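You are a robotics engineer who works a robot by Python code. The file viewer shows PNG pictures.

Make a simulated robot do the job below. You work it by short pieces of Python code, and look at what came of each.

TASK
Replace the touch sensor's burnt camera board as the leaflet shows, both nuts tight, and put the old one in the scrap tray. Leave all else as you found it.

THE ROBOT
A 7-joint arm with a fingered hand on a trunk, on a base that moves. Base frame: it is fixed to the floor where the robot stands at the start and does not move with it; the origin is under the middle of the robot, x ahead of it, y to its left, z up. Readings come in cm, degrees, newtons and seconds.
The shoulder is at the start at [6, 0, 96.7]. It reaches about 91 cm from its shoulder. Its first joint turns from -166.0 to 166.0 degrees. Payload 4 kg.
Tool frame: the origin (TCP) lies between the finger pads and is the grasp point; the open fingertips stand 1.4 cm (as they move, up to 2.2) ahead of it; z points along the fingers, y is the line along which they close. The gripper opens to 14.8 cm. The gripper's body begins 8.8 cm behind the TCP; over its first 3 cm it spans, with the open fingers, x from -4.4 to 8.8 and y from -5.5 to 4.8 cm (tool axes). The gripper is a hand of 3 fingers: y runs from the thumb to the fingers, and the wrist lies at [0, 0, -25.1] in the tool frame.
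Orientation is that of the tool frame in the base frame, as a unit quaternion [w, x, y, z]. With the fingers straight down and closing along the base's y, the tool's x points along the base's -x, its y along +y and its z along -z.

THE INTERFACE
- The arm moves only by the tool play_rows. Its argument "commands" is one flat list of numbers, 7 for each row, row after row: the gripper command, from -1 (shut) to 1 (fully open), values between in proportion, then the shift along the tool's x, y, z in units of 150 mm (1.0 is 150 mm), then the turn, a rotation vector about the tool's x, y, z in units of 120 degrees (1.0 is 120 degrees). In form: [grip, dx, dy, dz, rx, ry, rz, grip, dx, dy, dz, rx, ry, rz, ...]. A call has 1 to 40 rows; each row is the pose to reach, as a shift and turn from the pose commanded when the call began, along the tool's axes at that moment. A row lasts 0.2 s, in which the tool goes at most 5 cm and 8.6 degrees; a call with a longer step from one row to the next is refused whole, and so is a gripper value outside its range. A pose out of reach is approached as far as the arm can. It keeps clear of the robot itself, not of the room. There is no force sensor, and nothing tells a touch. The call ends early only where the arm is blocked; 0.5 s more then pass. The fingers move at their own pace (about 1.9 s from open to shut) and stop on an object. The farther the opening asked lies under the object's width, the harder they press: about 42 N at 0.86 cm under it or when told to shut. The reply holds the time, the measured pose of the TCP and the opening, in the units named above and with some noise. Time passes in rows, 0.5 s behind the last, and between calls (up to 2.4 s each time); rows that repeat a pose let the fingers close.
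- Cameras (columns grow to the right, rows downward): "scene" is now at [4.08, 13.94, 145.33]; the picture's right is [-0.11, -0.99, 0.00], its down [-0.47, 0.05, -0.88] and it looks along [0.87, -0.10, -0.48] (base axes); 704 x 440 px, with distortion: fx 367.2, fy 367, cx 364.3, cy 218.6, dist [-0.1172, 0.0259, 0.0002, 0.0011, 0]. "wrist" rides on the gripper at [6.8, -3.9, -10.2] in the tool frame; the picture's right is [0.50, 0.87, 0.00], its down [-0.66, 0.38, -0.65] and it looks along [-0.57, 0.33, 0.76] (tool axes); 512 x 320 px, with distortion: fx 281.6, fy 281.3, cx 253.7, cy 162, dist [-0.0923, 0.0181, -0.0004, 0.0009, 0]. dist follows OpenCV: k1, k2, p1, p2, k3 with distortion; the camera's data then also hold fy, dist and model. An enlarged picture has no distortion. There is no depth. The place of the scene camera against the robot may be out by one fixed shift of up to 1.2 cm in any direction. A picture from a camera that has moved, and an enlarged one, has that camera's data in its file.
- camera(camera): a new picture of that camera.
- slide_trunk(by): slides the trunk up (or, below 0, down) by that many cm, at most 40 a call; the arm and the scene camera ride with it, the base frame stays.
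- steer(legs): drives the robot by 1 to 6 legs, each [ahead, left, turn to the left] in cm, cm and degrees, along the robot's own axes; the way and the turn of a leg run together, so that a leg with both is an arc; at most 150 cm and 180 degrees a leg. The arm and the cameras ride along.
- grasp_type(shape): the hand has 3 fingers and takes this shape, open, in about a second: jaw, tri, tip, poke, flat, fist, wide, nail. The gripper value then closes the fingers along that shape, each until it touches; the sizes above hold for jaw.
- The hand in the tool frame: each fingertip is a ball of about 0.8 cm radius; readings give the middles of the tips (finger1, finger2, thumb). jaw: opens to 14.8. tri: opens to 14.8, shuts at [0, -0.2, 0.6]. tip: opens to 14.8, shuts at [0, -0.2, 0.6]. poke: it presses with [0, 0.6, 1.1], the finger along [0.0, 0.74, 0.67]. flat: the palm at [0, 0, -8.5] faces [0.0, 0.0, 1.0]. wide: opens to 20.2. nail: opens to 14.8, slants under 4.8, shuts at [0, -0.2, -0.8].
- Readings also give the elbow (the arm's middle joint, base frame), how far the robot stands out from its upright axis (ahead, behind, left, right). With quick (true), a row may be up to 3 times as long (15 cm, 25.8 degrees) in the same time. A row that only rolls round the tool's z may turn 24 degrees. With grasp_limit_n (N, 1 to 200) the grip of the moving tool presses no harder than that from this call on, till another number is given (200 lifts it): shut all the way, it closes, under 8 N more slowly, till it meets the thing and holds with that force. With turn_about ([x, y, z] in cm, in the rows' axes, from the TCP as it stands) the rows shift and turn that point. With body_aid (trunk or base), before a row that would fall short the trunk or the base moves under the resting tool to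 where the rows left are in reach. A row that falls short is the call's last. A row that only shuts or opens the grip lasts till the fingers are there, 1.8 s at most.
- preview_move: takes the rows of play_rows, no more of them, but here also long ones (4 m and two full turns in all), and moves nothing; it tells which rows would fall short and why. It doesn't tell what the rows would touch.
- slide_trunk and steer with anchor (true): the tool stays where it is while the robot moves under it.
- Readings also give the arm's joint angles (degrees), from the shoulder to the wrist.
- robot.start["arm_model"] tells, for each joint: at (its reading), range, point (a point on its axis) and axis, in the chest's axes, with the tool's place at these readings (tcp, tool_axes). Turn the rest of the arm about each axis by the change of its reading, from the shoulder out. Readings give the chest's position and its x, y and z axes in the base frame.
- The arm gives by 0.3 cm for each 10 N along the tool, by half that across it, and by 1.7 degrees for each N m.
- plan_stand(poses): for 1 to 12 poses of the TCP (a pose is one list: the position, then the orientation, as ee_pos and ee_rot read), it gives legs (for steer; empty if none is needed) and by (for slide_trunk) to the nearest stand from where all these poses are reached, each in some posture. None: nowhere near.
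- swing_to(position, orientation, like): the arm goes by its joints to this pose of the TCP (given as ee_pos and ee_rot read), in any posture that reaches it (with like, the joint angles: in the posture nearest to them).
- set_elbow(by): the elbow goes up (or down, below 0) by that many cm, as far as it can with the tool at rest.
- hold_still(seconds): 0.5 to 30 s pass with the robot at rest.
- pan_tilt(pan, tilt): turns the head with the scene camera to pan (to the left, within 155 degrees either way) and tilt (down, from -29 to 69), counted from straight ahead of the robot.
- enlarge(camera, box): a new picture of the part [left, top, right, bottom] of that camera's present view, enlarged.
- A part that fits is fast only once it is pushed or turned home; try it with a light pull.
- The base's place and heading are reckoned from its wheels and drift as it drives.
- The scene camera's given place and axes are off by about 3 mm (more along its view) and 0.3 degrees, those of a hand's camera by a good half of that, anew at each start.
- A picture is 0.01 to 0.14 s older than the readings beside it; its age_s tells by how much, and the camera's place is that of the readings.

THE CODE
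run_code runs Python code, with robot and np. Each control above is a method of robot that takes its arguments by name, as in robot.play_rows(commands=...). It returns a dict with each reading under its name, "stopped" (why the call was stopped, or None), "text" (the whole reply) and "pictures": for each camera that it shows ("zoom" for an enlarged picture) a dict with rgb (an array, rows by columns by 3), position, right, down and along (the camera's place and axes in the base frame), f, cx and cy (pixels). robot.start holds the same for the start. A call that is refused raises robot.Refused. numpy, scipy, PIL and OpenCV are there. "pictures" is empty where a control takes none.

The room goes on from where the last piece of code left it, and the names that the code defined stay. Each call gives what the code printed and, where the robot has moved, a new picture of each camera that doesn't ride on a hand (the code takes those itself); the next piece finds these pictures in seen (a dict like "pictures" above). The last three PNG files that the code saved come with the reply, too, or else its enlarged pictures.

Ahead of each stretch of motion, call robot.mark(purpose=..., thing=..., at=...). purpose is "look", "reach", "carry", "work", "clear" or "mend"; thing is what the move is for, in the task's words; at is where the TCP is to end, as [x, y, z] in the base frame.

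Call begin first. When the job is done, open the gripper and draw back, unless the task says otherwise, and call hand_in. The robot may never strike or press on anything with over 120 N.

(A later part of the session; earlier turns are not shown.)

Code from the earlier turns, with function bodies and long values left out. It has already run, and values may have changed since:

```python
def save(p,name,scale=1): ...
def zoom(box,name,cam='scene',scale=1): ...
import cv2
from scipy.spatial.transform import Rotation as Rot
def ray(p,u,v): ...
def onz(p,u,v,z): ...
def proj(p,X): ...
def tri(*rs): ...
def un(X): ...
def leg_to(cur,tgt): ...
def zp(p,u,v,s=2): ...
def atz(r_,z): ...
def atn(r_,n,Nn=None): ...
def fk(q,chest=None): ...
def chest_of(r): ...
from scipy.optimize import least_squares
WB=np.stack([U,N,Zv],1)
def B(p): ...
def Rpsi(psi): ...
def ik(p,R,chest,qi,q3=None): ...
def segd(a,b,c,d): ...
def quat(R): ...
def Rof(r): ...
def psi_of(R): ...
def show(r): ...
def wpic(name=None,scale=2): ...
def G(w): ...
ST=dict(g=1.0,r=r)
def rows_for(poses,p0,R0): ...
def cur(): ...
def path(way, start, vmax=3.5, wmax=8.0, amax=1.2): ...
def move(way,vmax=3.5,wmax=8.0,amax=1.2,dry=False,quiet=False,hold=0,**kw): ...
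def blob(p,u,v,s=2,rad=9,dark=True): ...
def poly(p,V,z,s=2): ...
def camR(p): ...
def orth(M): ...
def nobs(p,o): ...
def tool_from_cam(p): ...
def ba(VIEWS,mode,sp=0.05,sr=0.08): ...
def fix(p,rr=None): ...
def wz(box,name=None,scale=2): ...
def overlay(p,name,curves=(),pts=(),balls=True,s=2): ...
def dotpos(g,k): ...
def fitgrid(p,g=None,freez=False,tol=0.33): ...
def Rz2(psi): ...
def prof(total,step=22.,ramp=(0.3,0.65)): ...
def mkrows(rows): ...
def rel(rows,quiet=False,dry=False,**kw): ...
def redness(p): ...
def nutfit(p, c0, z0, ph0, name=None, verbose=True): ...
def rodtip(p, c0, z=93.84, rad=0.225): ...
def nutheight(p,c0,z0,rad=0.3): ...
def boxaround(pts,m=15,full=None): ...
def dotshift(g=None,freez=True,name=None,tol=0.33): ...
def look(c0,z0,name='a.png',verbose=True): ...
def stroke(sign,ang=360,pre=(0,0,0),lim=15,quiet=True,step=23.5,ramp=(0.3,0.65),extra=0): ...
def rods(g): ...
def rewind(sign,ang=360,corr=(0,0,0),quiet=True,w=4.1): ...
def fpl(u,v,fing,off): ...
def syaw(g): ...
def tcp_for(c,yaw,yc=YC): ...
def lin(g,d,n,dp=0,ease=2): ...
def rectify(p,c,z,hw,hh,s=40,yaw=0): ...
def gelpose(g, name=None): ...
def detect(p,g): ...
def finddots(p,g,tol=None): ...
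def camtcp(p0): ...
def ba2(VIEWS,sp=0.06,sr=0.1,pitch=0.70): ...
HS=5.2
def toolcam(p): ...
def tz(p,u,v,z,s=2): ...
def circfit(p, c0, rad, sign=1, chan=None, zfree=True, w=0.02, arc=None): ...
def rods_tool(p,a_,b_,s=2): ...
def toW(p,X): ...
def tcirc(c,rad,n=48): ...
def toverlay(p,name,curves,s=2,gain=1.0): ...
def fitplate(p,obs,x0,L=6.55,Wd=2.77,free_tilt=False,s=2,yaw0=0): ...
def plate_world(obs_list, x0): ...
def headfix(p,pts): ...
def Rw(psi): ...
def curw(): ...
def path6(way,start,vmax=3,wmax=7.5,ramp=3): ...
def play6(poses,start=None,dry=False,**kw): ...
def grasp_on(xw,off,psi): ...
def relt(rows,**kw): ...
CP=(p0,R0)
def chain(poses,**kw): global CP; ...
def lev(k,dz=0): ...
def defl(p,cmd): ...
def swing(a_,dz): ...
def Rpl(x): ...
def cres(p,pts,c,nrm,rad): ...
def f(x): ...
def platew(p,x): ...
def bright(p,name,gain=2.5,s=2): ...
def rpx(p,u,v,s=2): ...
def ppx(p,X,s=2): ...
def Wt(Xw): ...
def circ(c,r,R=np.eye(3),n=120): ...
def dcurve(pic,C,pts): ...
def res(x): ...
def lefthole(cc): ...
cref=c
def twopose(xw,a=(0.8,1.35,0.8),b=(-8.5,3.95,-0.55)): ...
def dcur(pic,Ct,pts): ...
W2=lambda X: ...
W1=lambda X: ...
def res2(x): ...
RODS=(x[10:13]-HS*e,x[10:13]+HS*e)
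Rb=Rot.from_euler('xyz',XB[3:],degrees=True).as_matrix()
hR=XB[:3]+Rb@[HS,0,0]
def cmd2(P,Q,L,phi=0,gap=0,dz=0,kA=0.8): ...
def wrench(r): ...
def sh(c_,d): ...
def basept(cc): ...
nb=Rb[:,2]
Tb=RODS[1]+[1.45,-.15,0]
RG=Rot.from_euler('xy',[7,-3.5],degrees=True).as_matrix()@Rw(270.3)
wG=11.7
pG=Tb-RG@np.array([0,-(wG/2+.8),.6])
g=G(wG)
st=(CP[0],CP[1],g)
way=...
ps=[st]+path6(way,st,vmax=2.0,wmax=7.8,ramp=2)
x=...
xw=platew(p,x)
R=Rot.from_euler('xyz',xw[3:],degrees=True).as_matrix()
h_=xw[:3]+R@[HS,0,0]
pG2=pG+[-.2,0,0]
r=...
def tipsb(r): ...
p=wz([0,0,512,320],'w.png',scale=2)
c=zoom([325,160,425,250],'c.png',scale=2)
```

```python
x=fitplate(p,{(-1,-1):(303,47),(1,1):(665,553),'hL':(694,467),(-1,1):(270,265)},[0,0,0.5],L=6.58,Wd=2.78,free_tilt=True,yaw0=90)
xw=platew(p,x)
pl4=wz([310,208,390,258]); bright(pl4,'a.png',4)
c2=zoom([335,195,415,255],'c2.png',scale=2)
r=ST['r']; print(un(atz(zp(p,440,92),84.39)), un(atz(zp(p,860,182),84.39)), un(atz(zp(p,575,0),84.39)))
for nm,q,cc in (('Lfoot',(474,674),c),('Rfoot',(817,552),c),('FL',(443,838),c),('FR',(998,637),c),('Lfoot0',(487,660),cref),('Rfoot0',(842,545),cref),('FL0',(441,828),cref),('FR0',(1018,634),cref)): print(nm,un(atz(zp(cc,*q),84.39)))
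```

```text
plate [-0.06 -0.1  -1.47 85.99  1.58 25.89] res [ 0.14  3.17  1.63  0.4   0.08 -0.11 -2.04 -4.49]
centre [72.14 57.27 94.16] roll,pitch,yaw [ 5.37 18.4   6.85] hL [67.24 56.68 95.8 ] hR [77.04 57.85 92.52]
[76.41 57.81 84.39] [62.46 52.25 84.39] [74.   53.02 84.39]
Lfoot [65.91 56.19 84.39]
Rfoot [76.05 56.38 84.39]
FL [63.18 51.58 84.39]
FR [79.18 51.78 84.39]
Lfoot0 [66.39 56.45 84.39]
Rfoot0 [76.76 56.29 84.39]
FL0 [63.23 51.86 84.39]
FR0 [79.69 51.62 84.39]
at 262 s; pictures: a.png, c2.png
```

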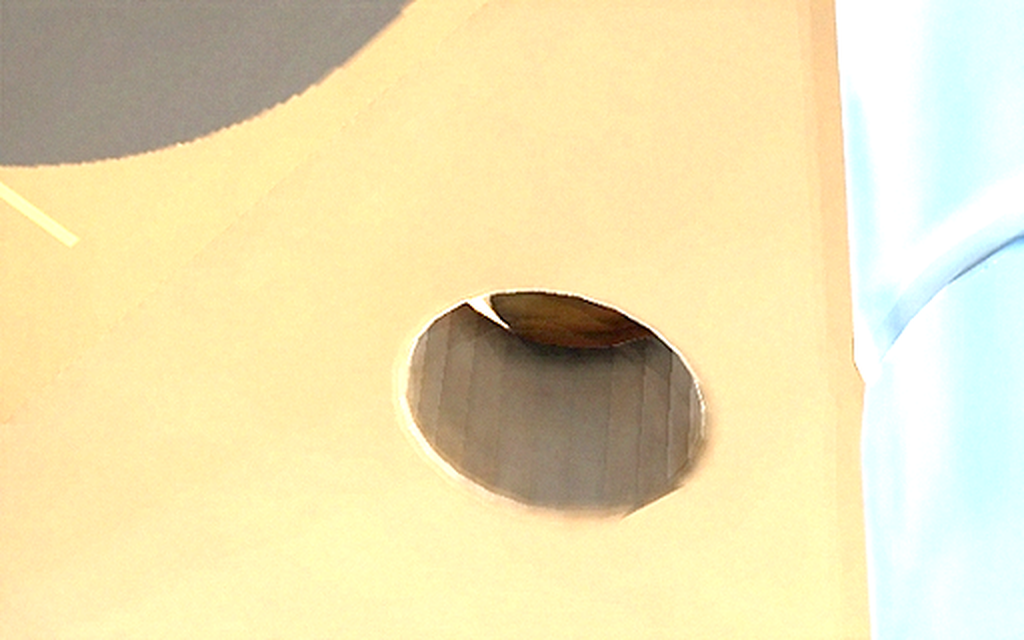

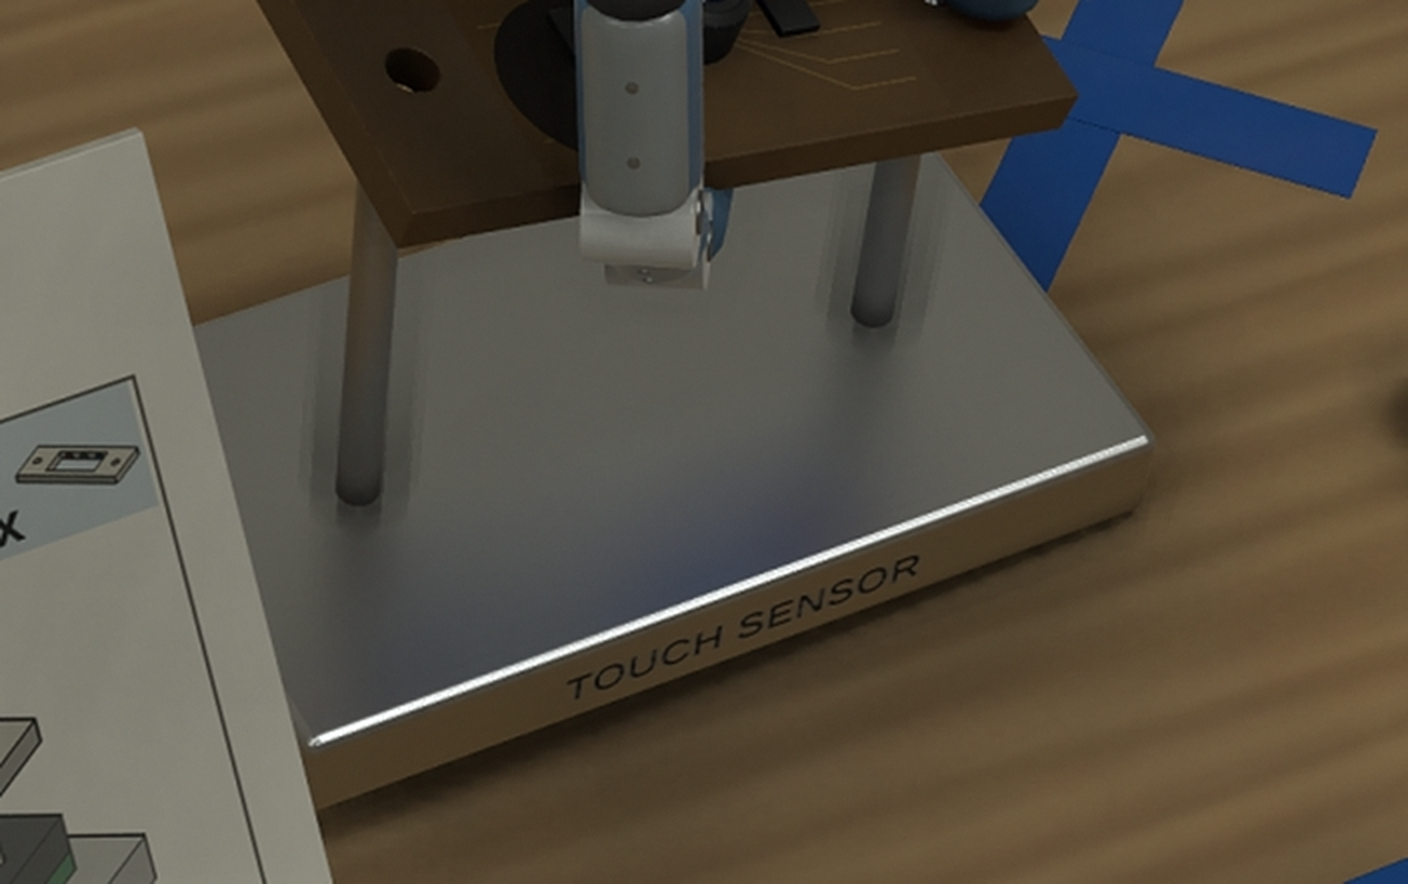

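```python
robot.mark(purpose='mend',thing='burnt camera board',at=B(CP[0]+[-.5,0,-.7]).tolist())
P0=CP[0].copy()
r=chain([(P0+np.array(d),RG,-1) for d in [(-.1,0,-.2),(-.25,0,-.45),(-.4,0,-.7),(-.5,0,-.9)]]); wrench(r); tipsb(r)
pl4=wz([310,208,390,258]); bright(pl4,'a.png',4)
p=wz([0,0,512,320],'w.png',scale=2)
c=zoom([325,160,425,250],'c.png',scale=2); print(lefthole(c),basept(c))
```

```text
t 262.9 tcp [71.68 57.42 92.37] psi 270.75 tilt [8.33 7.4 ] w 6.46 q [41.7, 47.7, 41.6, 94.5, -51.4, 48.6, -67.0] tips [[1.66, 0.71, -0.06], [-1.39, 1.0, -0.08], [0.03, -5.68, 0.46]] chestz 113.48  
F on env [-35.   9. -20.] M [-0.28  2.85  0.35]
  tips board frame [[-6.03, -2.21, -1.35], [-6.41, 0.83, -1.52], [0.08, -0.32, 0.34]]
(-3, 9, 0.9) (-9, 13, 0.98)
at 263 s; pictures: scene, a.png, w.png, c.png
```

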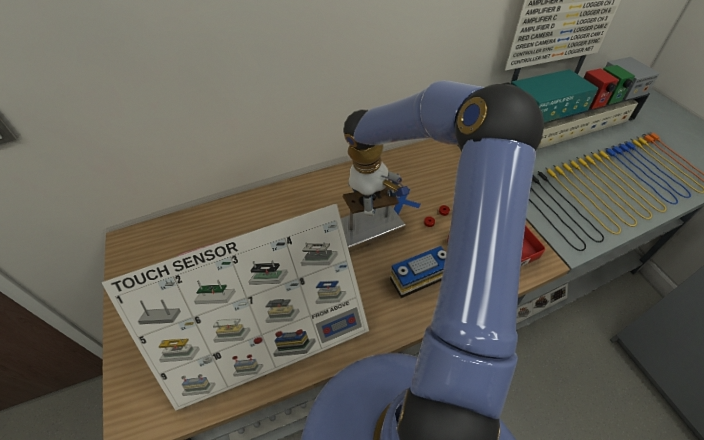

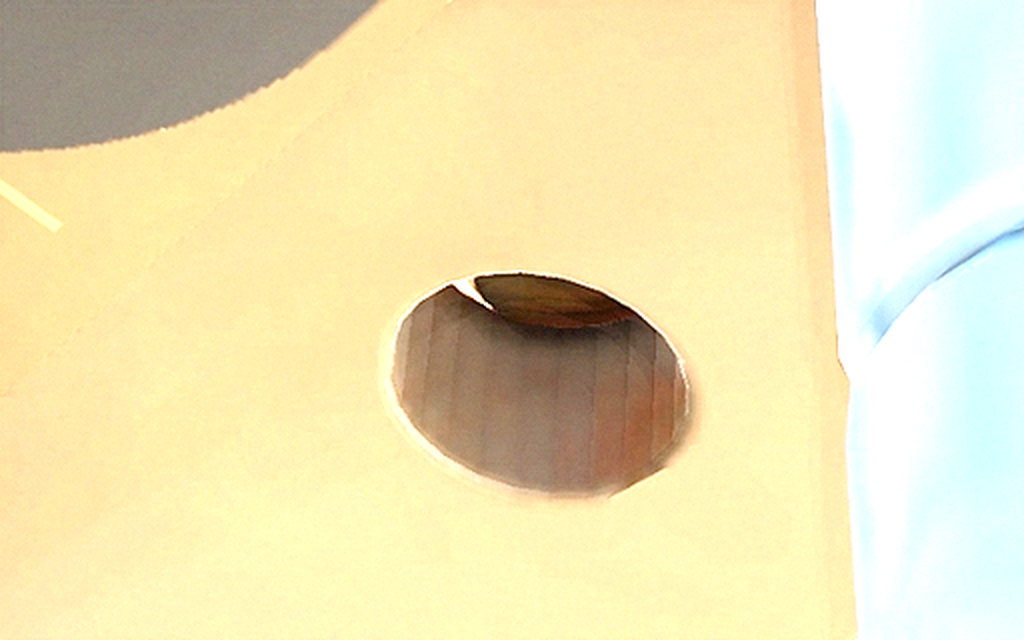

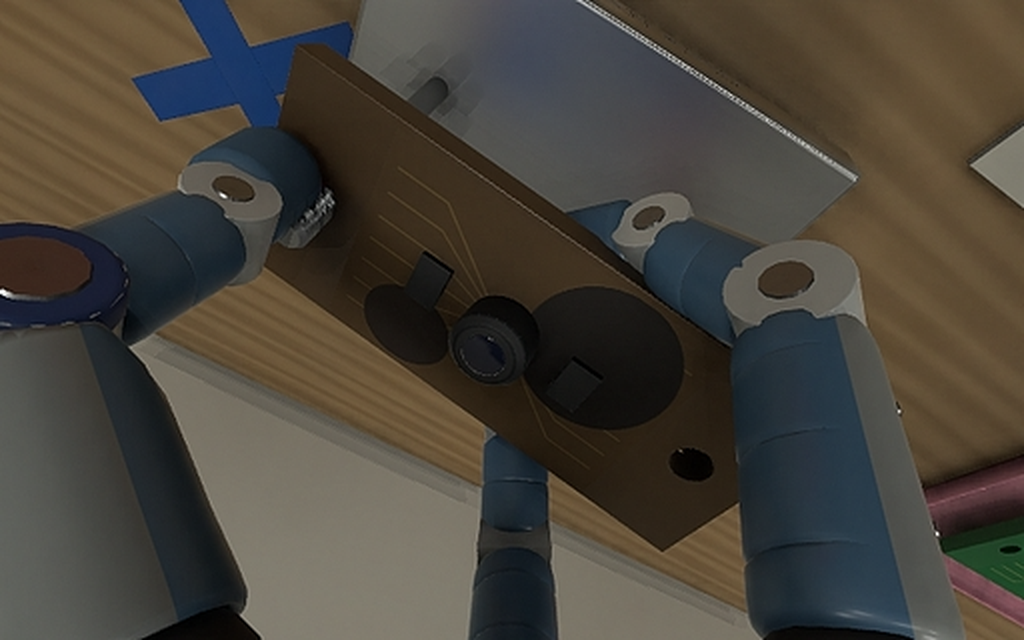

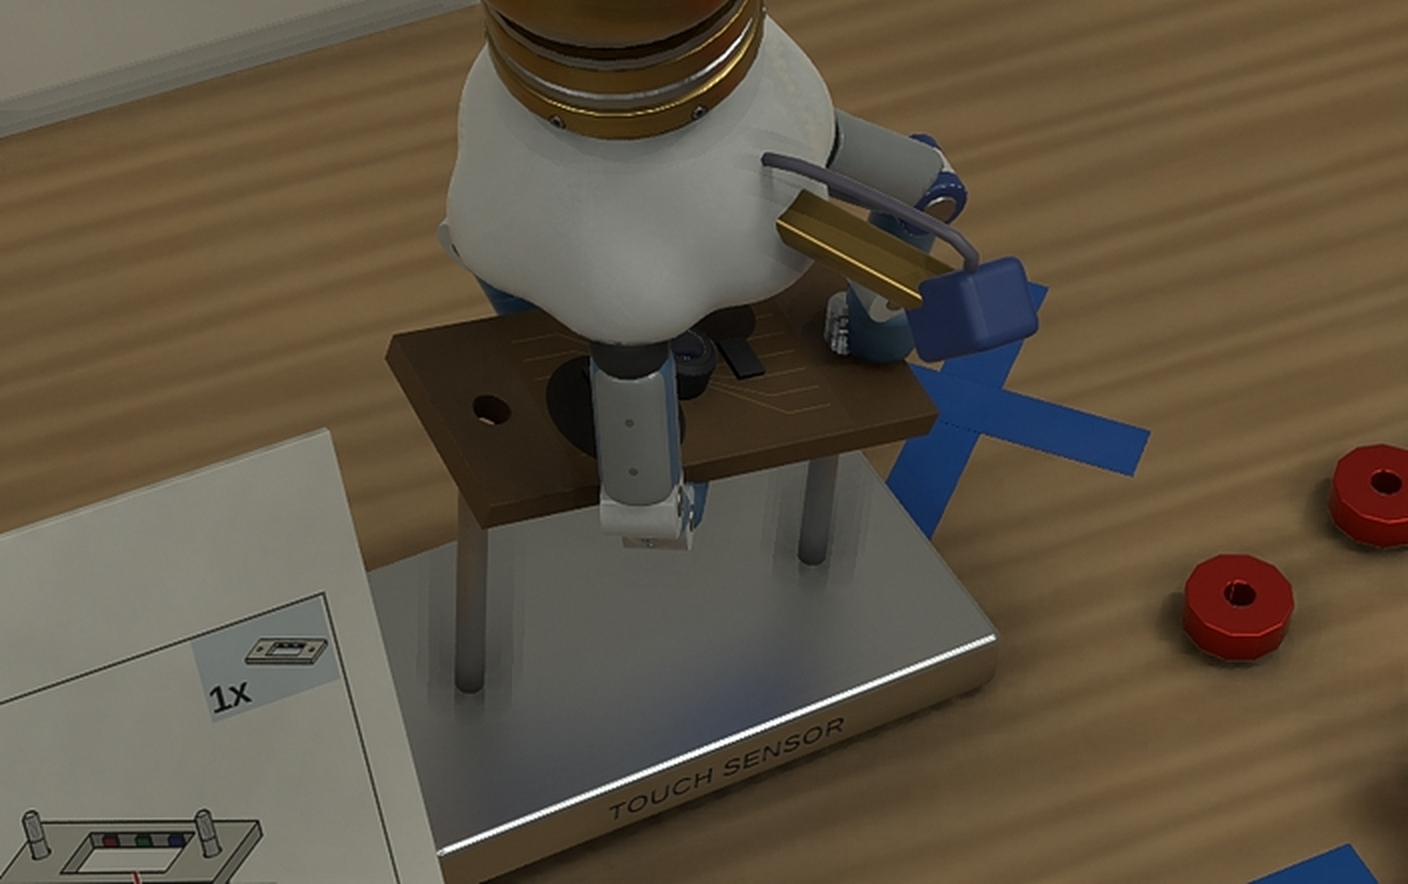

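```python
robot.mark(purpose='mend',thing='burnt camera board',at=B(CP[0]+[0,0,0.3]).tolist())
P0=CP[0].copy()
r=chain([(P0+np.array(d),RG,-1) for d in [(-.1,0,-.2),(-.25,0,-.45),(-.4,0,-.7),(-.5,0,-.9)]]); wrench(r); tipsb(r)
pl4=wz([310,208,390,258]); bright(pl4,'a.png',4)
p=wz([0,0,512,320],'w.png',scale=2)
c=zoom([325,160,425,250],'c.png',scale=2); print(lefthole(c),basept(c))
```

```text
t 264.1 tcp [71.19 57.41 92.09] psi 271.00 tilt [9.55 7.69] w 6.41 q [39.9, 47.4, 40.2, 95.2, -52.7, 47.9, -64.7] tips [[1.59, 0.63, -0.01], [-1.41, 0.96, -0.07], [-0.07, -5.85, 0.24]] chestz 113.5  
F on env [-39.   7. -42.] M [-0.46  3.59  0.3 ]
  tips board frame [[-6.35, -2.2, -1.76], [-6.79, 0.78, -1.9], [-0.3, -0.25, 0.35]]
(-11, 18, 0.91) (-10, 19, 0.97)
at 264 s; pictures: scene, a.png, w.png, c.png
```

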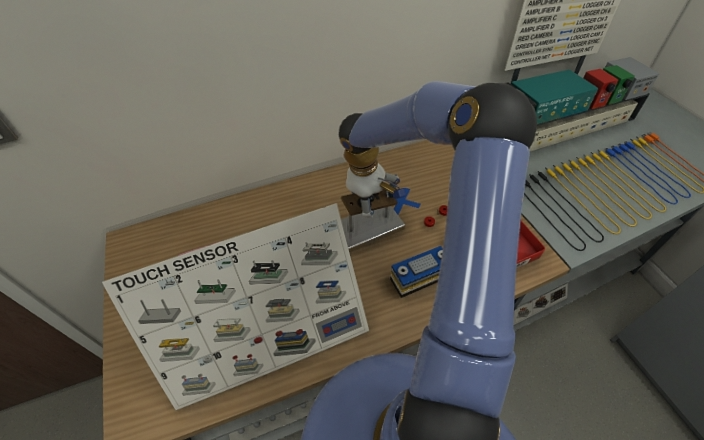

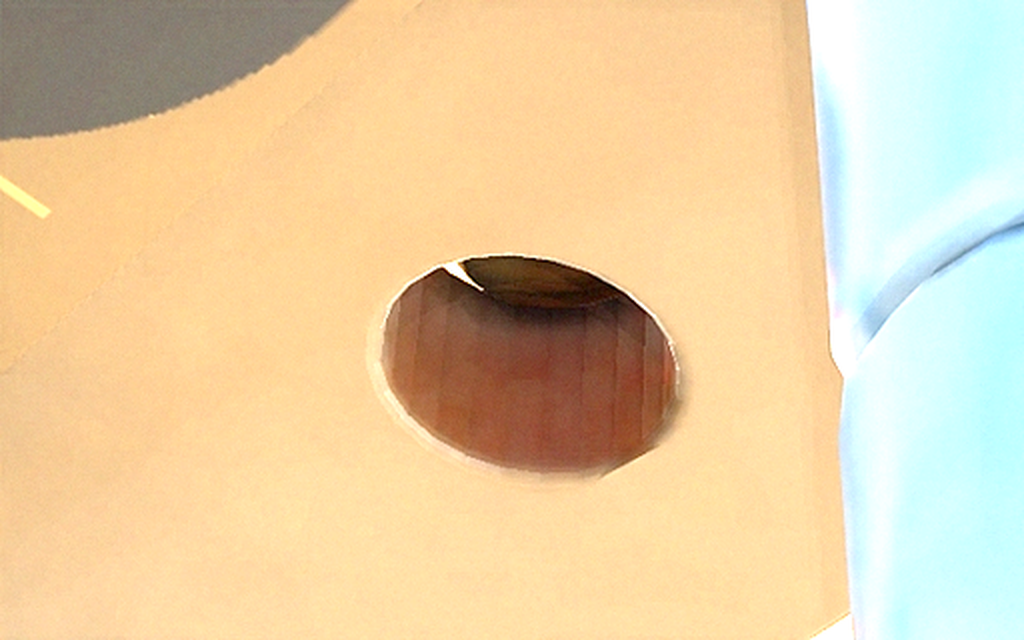

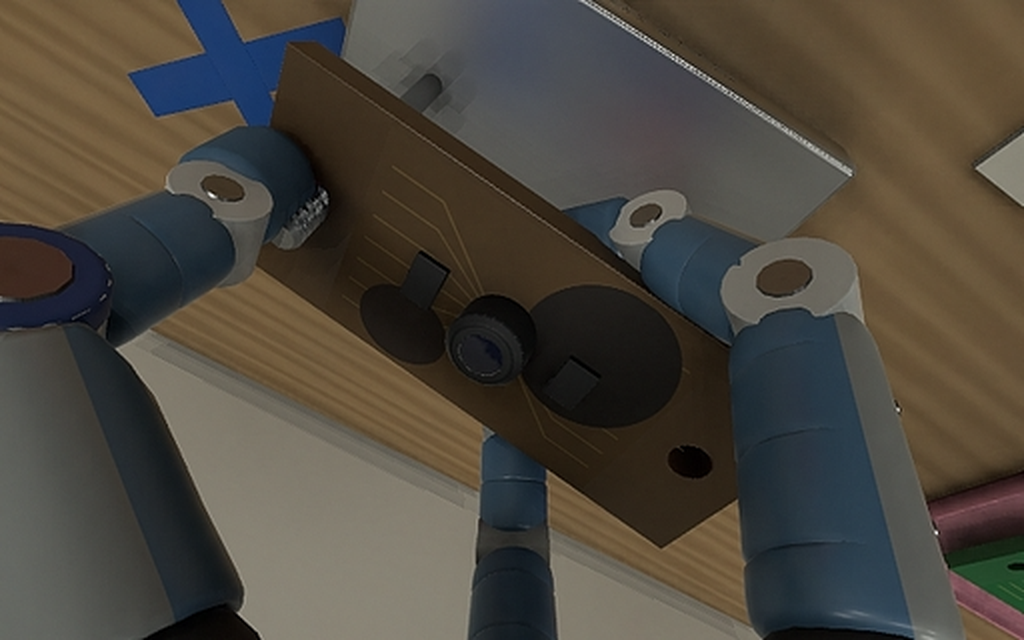

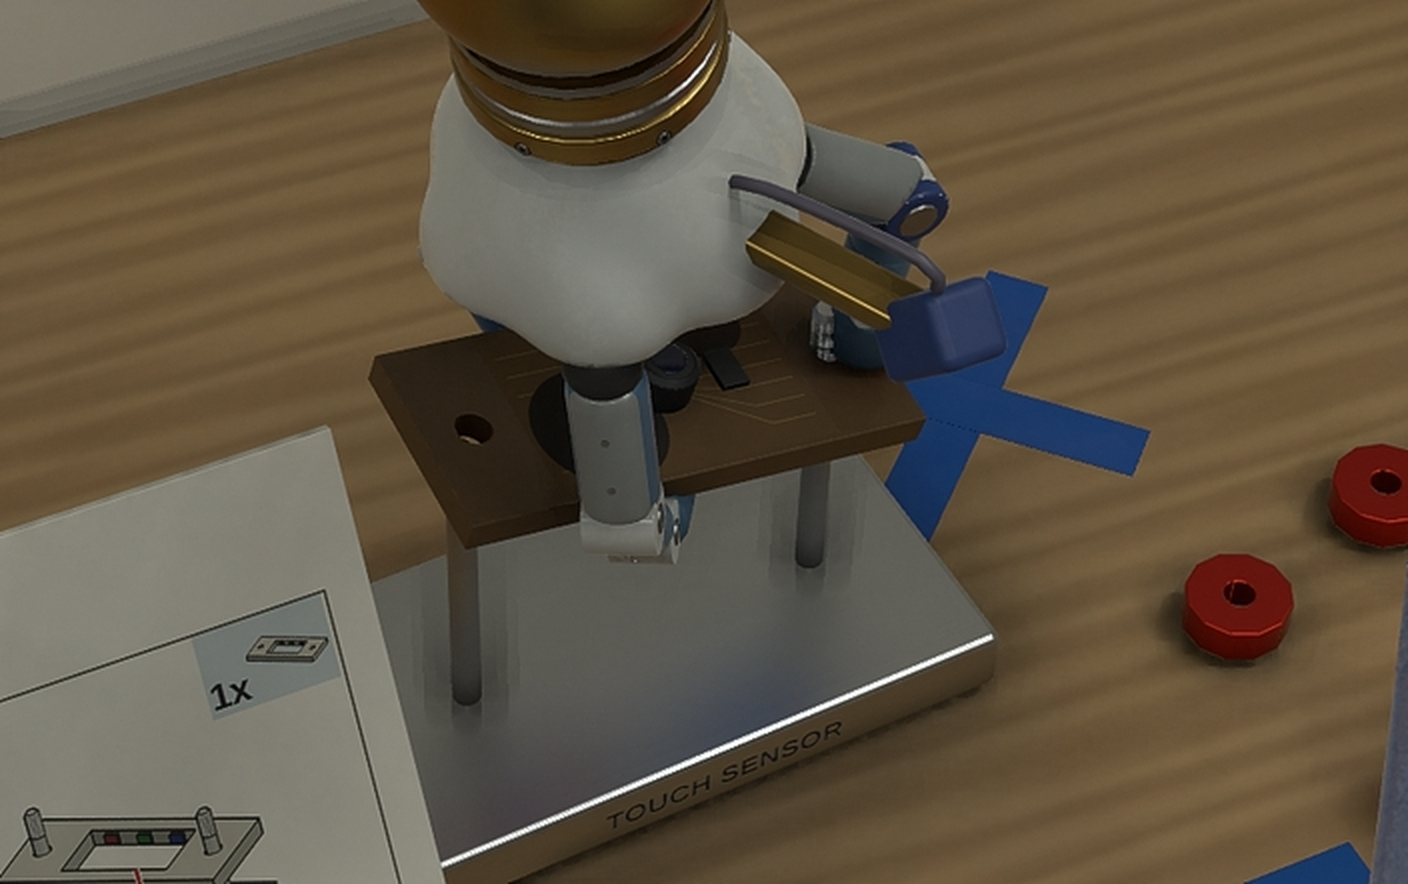

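```python
def about(pose,o,rv,d=(0,0,0),g=-1):
    Rr=Rot.from_rotvec(np.radians(rv)).as_matrix(); o=np.array(o,float); return (o+Rr@(pose[0]-o)+np.array(d,float),Rr@pose[1],g)
robot.mark(purpose='mend',thing='burnt camera board',at=B(CP[0]+[0.5,0.6,1.2]).tolist())
S0=(CP[0].copy(),CP[1].copy()); o=(75.5,57.7,92.5)
r=chain([about(S0,o,(0,0,-8*k),(0,0,-.5*k)) for k in (.15,.35,.55,.78,1)]); wrench(r); tipsb(r)
pl4=wz([310,208,390,258]); bright(pl4,'a.png',4)
p=wz([0,0,512,320],'w.png',scale=2)
c=zoom([325,160,425,250],'c.png',scale=2); print(lefthole(c),basept(c))
```

```text
t 265.4 tcp [71.   58.12 91.85] psi 264.44 tilt [10.77  6.64] w 6.37 q [36.9, 48.2, 38.0, 92.5, -51.6, 49.4, -58.8] tips [[1.78, 0.34, 0.02], [-1.11, 0.85, -0.04], [0.05, -5.9, 0.24]] chestz 113.51  
F on env [-27.   3. -51.] M [-0.06  3.86 -0.51]
  tips board frame [[-6.38, -1.68, -2.11], [-6.66, 1.24, -2.25], [-0.44, -0.37, 0.13]]
(-21, 7, 0.89) (-19, 7, 0.98)
at 265 s; pictures: scene, a.png, w.png, c.png
```

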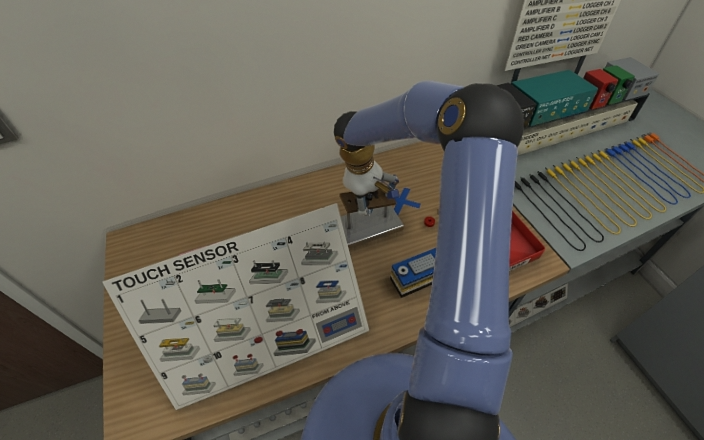

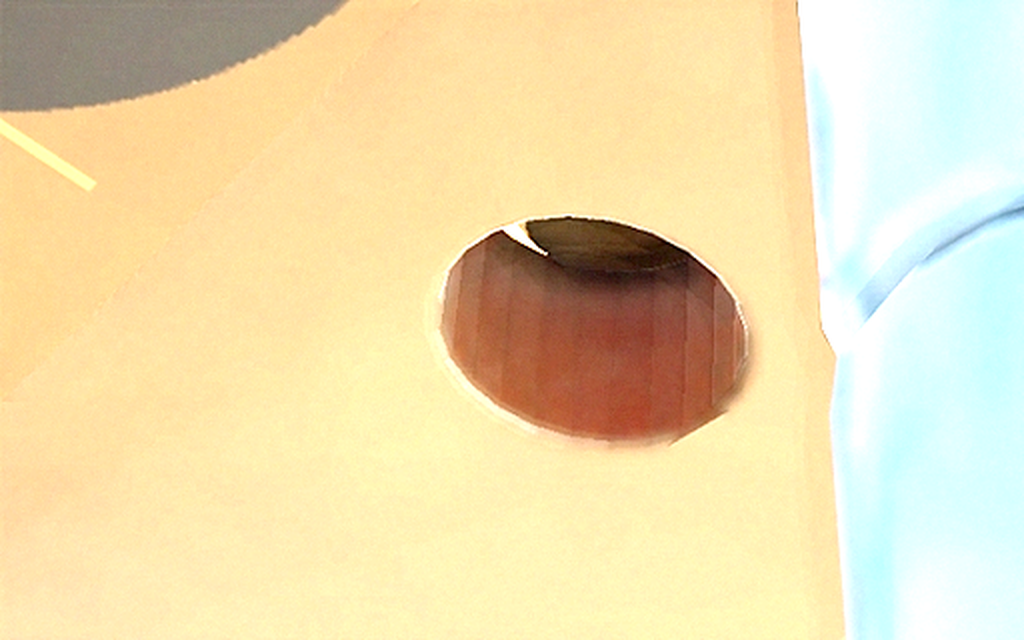

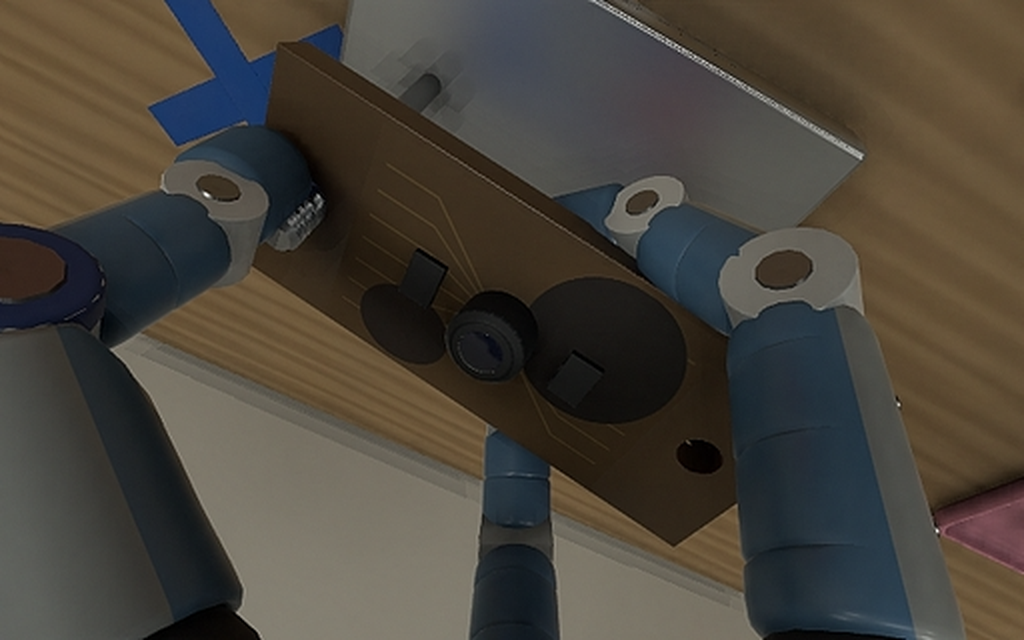

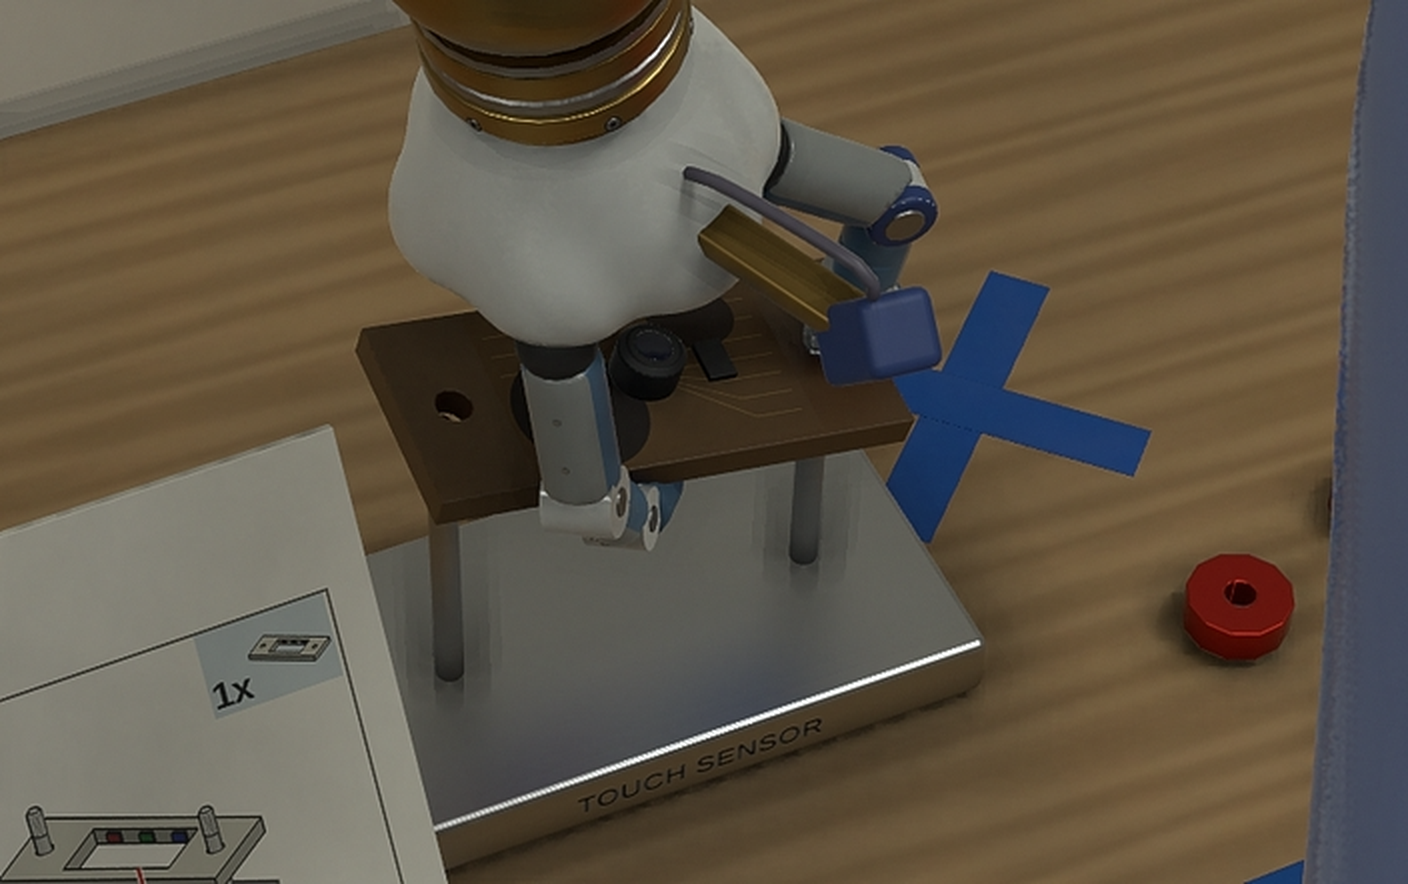

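```python
pm,Rm=curw()
tg=about((pm,Rm),pm+[5.8,0,-.3],(0,-3.5,0),(0,0,.25))
robot.mark(purpose='mend',thing='burnt camera board',at=B([65.4,60.2,98]).tolist())
ps=path6([tg],(CP[0],CP[1],-1),vmax=.5,wmax=2.6,ramp=2)
g=G(11.0); ps+=[(tg[0],tg[1],g)]
r=chain(ps,grasp_limit_n=200); wrench(r); tipsb(r)
p=wz([0,0,512,320],'w.png',scale=2)
c=zoom([325,160,425,250],'c.png',scale=2)
```

```text
t 268.1 tcp [71.08 58.02 91.82] psi 265.03 tilt [13.88  6.9 ] w 11.38 q [34.1, 46.9, 35.6, 94.0, -54.3, 49.1, -55.1] tips [[5.48, 3.09, 0.53], [-5.43, 3.13, 0.62], [0.04, -6.95, 0.55]] chestz 113.62  
F on env [-6.  6. -3.] M [-0.14 -0.16 -0.09]
  tips board frame [[-8.73, -5.32, -3.83], [-8.08, 5.57, -3.84], [0.6, -0.46, 0.61]]
at 268 s; pictures: scene, w.png, c.png
```

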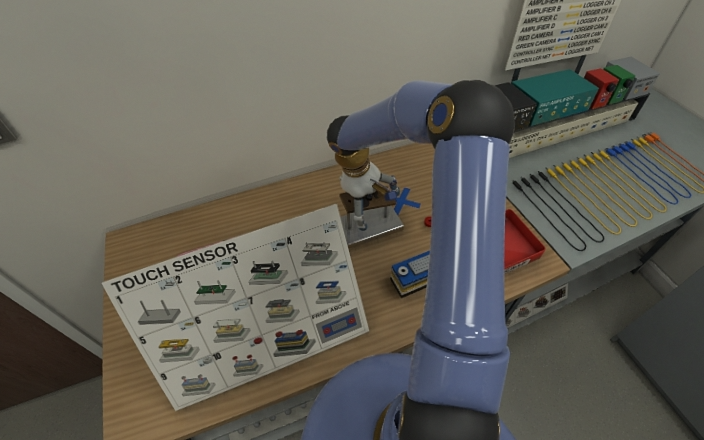

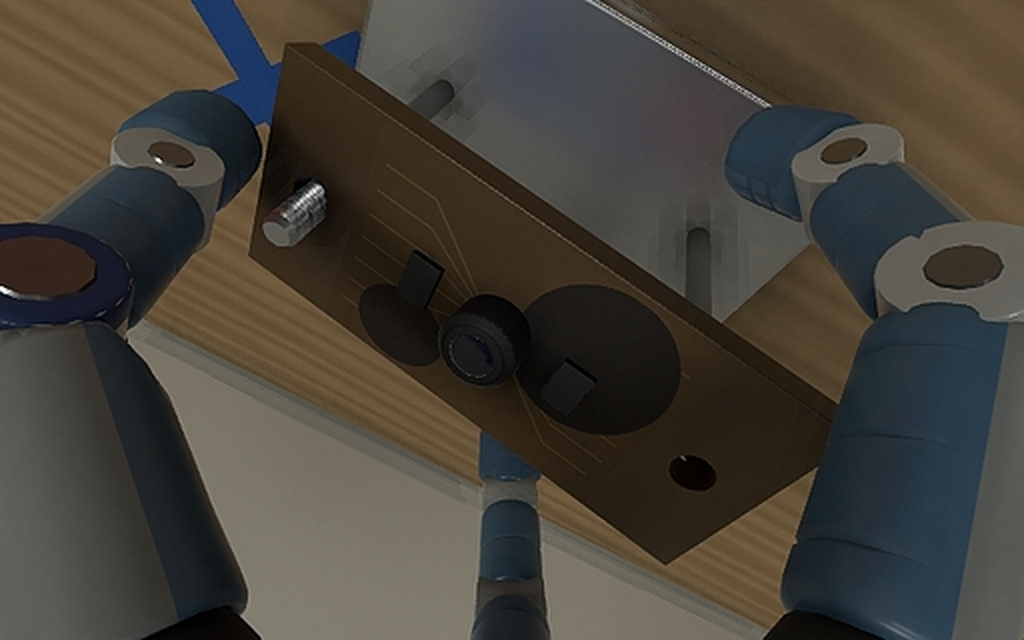

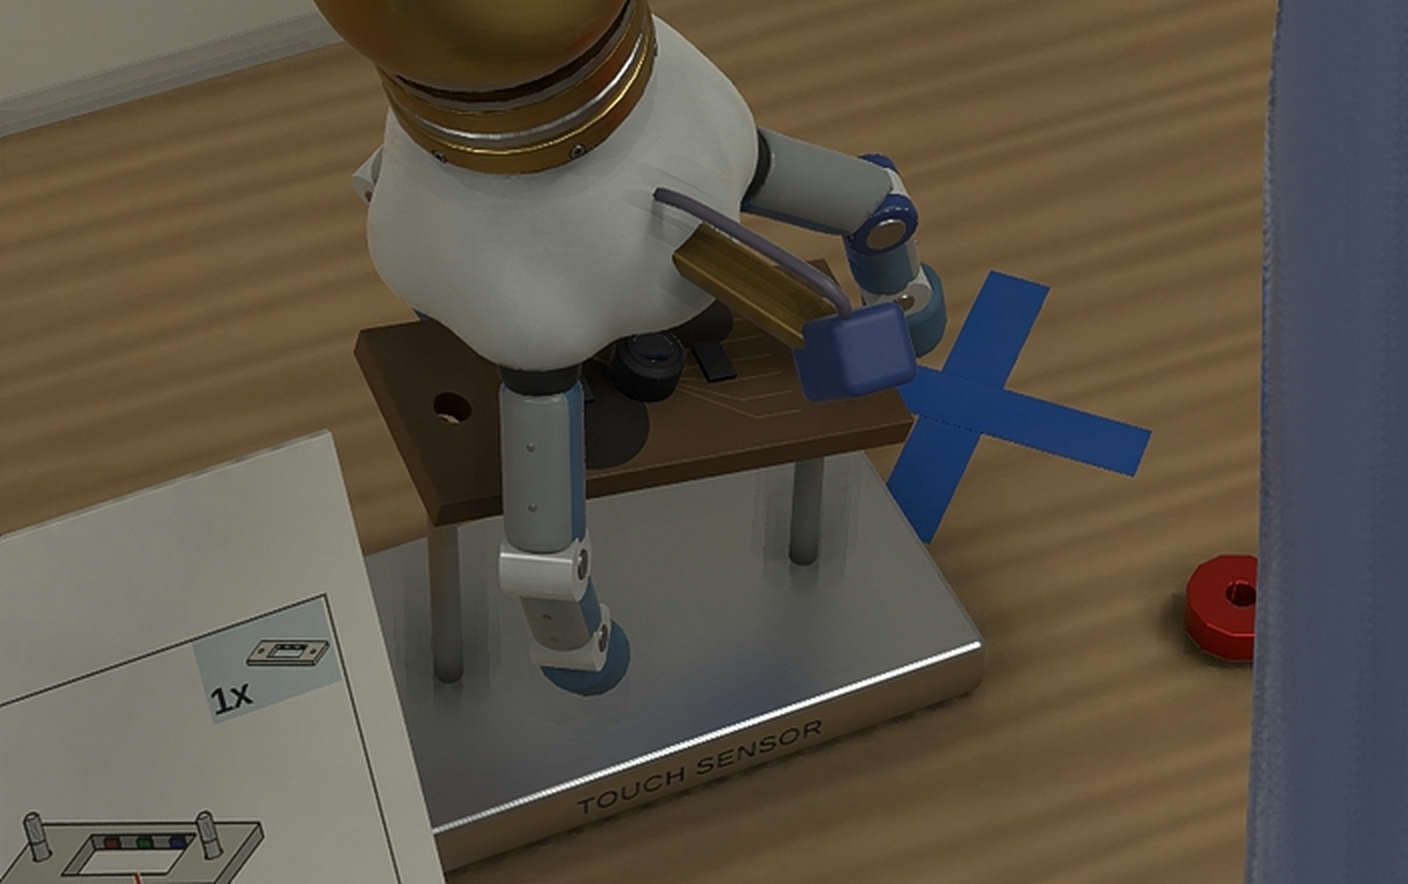

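```python
x=fitplate(p,{(-1,-1):(286,44),(-1,1):(249,255),(1,1):(667,565),'hL':(693,473)},[0,0,-1],L=6.58,Wd=2.78,free_tilt=True,yaw0=85)
xw=platew(p,x)
XB=np.array([xw[0],xw[1],93.57,8.82,12.12,xw[5]]); Rb=Rot.from_euler('xyz',XB[3:],degrees=True).as_matrix(); hR=XB[:3]+Rb@[HS,0,0]
RP=Rot.from_euler('xyz',[1.5,10.5,0],degrees=True).as_matrix()@Rw(300+XB[5])
pP=hR+Rb@np.array([-10.85,2.15,0.83])-RP@np.array([0,0,.55]); print(pP)
robot.mark(purpose='mend',thing='burnt camera board',at=B(pP+[0,0,.7]).tolist())
st=(CP[0],CP[1],g)
way=[(np.array([71.0,58.0,96.6]),Rot.from_euler('xy',[5,-3],degrees=True).as_matrix()@Rw(268),g),(np.array([69.0,58.6,98.7]),Rw(278),G(6)),(pP+[.6,-.2,2.2],Rot.from_euler('z',-6,degrees=True).as_matrix()@RP,-1),(pP+[.15,0,1.3],RP,-1),(pP+[.1,0,.7],RP,-1)]
ps=path6(way,st,vmax=1.5,wmax=6,ramp=2); ps.append(ps[-1]); print(len(ps))
r=chain(ps)
p=wz([0,0,512,320],'w.png',scale=2)
c=zoom([325,160,425,250],'c.png',scale=2); wrench(r); tipsb(r)
```

```text
plate [ 0.08 -0.42 -1.81 85.65  0.25 26.08] res [ 0.   -0.36  0.2   0.52 -0.2  -0.06  0.01  0.01]
centre [71.04 57.68 93.64] roll,pitch,yaw [ 7.21 12.02  0.78] hL [65.95 57.61 94.73] hR [76.12 57.74 92.56]
[65.83 59.59 96.42]
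12
t 271.0 tcp [65.84 59.46 97.17] psi 300.16 tilt [-10.66   1.49] w 2.12 q [46.8, 57.0, 58.0, 78.7, -38.0, 66.8, -109.3] tips [[1.58, 0.87, 0.52], [-1.59, 0.89, 0.71], [0.02, -2.22, 0.56]] chestz 113.58  
F on env [ 6.  8. -2.] M [ 0.01 -0.14 -0.02]
  tips board frame [[-10.96, 0.35, 1.83], [-12.56, 3.03, 1.26], [-9.07, 3.23, 1.48]]
at 272 s; pictures: scene, w.png, c.png
```

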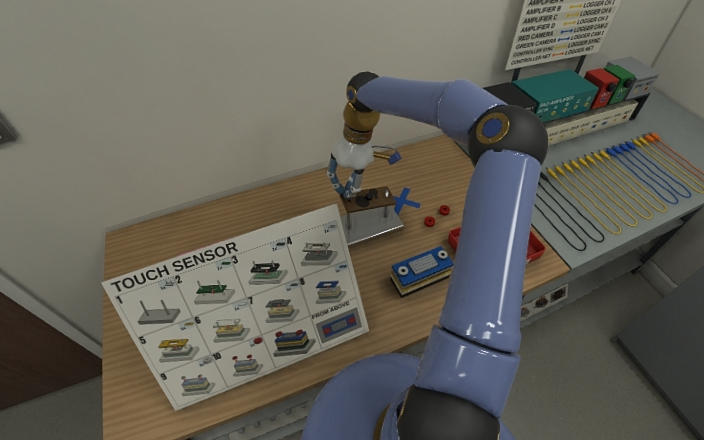

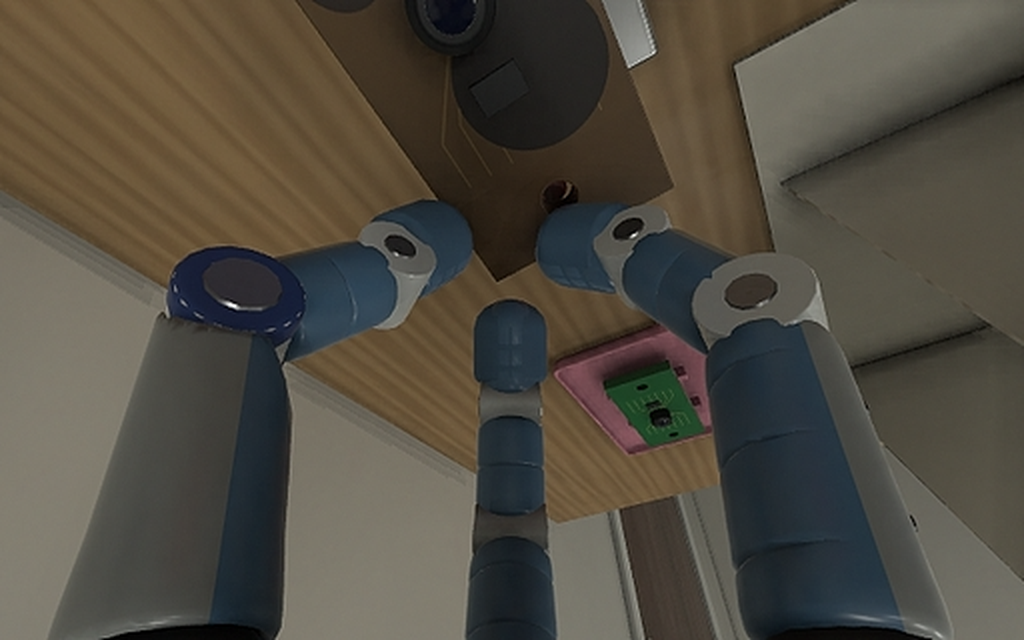

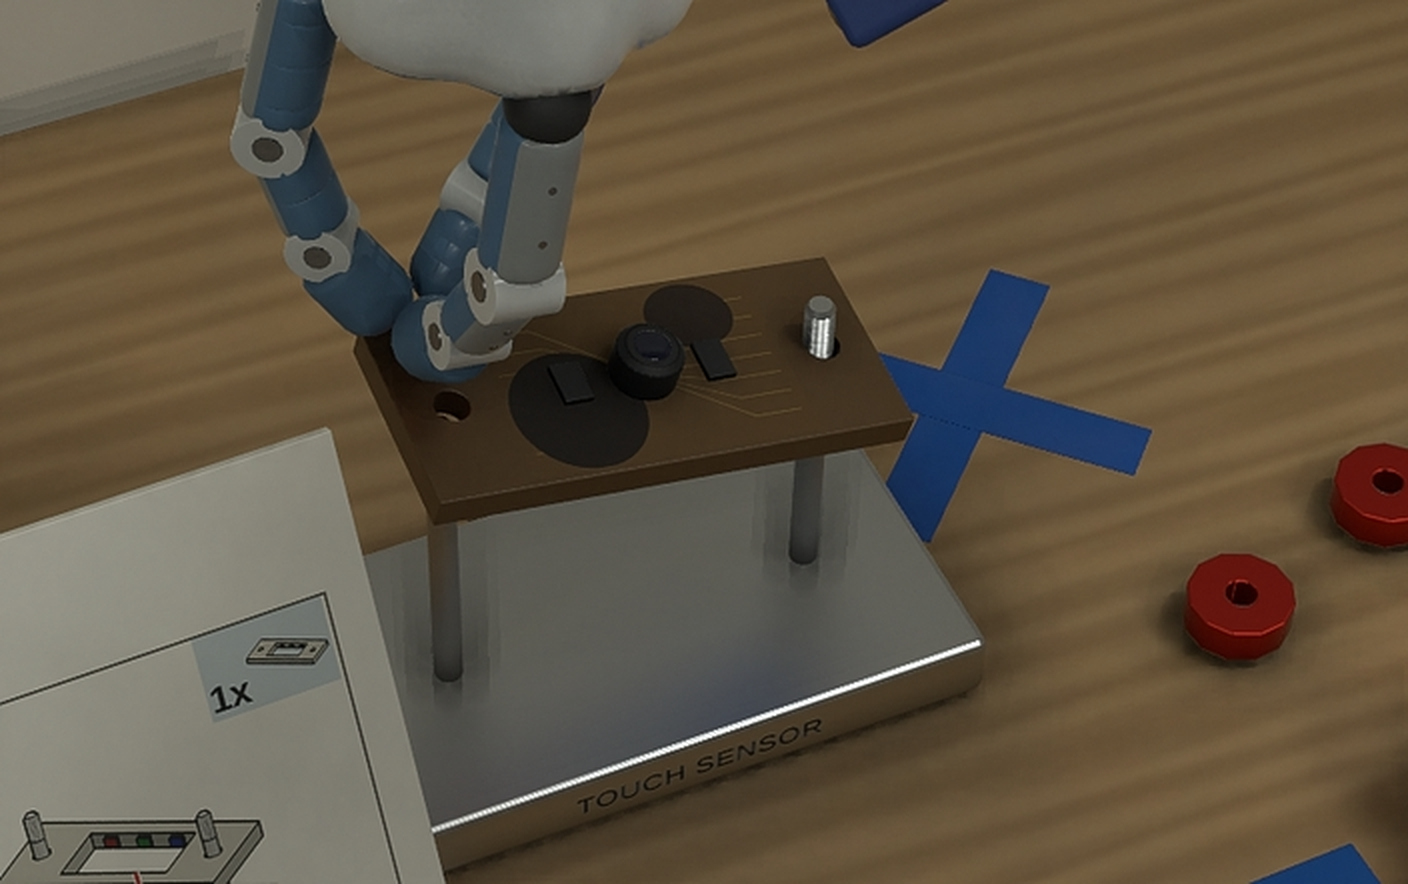

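```python
def res3(d):
    c_=XB[:3]+d; Wp=lambda X:(np.atleast_2d(X)-un(p['t']))@(WB.T@p['R'])
    o=[]
    for loc,px in (((-6.58,2.78,0),(497,281)),((-6.58,-2.78,0),(673,187)),((-HS,0,0),(559,196))): o+=list(ppx(p,Wp(c_+Rb@loc))[0]-px)
    return np.r_[o,d[2]*5]
s=least_squares(res3,[0,0,0]); print(s.x,s.fun.round(1))
```

```text
[-0.04  0.08 -0.01] [ 0.3  1.  -0.7 -1.6  0.5  0.6 -0. ]
at 272 s; pictures: none, as the robot has not moved
```

```python
cref=c
def lefthole(cc,x0=226,y0=203):
    im=cv2.cvtColor(cc['rgb'],cv2.COLOR_RGB2GRAY); T=cv2.cvtColor(cref['rgb'],cv2.COLOR_RGB2GRAY)[238:270,205:245]
    m=cv2.matchTemplate(im[200:330,160:300],T,cv2.TM_CCOEFF_NORMED); _,v,_,l=cv2.minMaxLoc(m); return l[0]+160-205,l[1]+200-238,round(v,2)
pP=pP+[0,.05,0]
def pressc(P): 
    F=np.array([-.08,.08,-1])*P; return (pP+RP@((RP.T@F)*[.015,.015,.03]),RP,-1)
robot.mark(purpose='mend',thing='burnt camera board',at=B(pP-[0,0,.4]).tolist())
seq=[[-10,0,15,32,50,65,80],[88,95],[101,106],[110,114],[117,120]]
for Ps in seq:
    r=chain([pressc(P) for P in Ps]); F,Mo=wrench(r); tipsb(r)
    c=zoom([325,160,425,250],'c.png',scale=2); lh=lefthole(c); print(lh)
    if abs(lh[0])+abs(lh[1])>6 or lh[2]<.7 or r['stopped'] or np.linalg.norm(F)>101: break
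p=wz([0,0,512,320],'w.png',scale=2)
```

```text
t 273.4 tcp [65.69 59.62 96.29] psi 300.10 tilt [-10.92   2.62] w 0.0 q [46.9, 58.7, 58.5, 79.1, -39.9, 65.1, -108.5] tips [[0.48, 0.31, 0.5], [-0.39, 0.29, 0.52], [0.0, -0.47, 0.51]] chestz 113.55  
F on env [  3.   6. -77.] M [-0.66 -0.29  0.04]
  tips board frame [[-10.99, 1.61, 0.78], [-11.41, 2.36, 0.67], [-10.56, 2.41, 0.69]]
(-2, -1, 0.94)
t 274.1 tcp [65.67 59.61 96.27] psi 300.10 tilt [-10.92   2.73] w 0.0 q [46.9, 58.7, 58.5, 79.1, -39.9, 64.9, -108.4] tips [[0.48, 0.31, 0.5], [-0.38, 0.15, 0.49], [0.0, -0.47, 0.51]] chestz 113.55  
F on env [  2.   7. -91.] M [-0.73 -0.29  0.05]
  tips board frame [[-11.0, 1.6, 0.75], [-11.3, 2.42, 0.67], [-10.57, 2.4, 0.67]]
(-3, -1, 0.94)
t 274.9 tcp [65.7  60.05 96.28] psi 300.25 tilt [-10.94   2.94] w 0.0 q [47.0, 58.3, 58.5, 79.2, -39.6, 64.6, -108.7] tips [[0.42, 0.31, 0.54], [-0.5, 0.37, 0.6], [0.0, -0.47, 0.51]] chestz 113.53 STOP stopped in row 2: the arm was blocked; the commanded pose is now the measured one
F on env [  -0.  -21. -103.] M [-0.87 -0.3  -0.03]
  tips board frame [[-11.0, 2.08, 0.66], [-11.51, 2.83, 0.51], [-10.54, 2.84, 0.62]]
(0, -4, 0.91)
at 275 s; pictures: scene, c.png, w.png
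```

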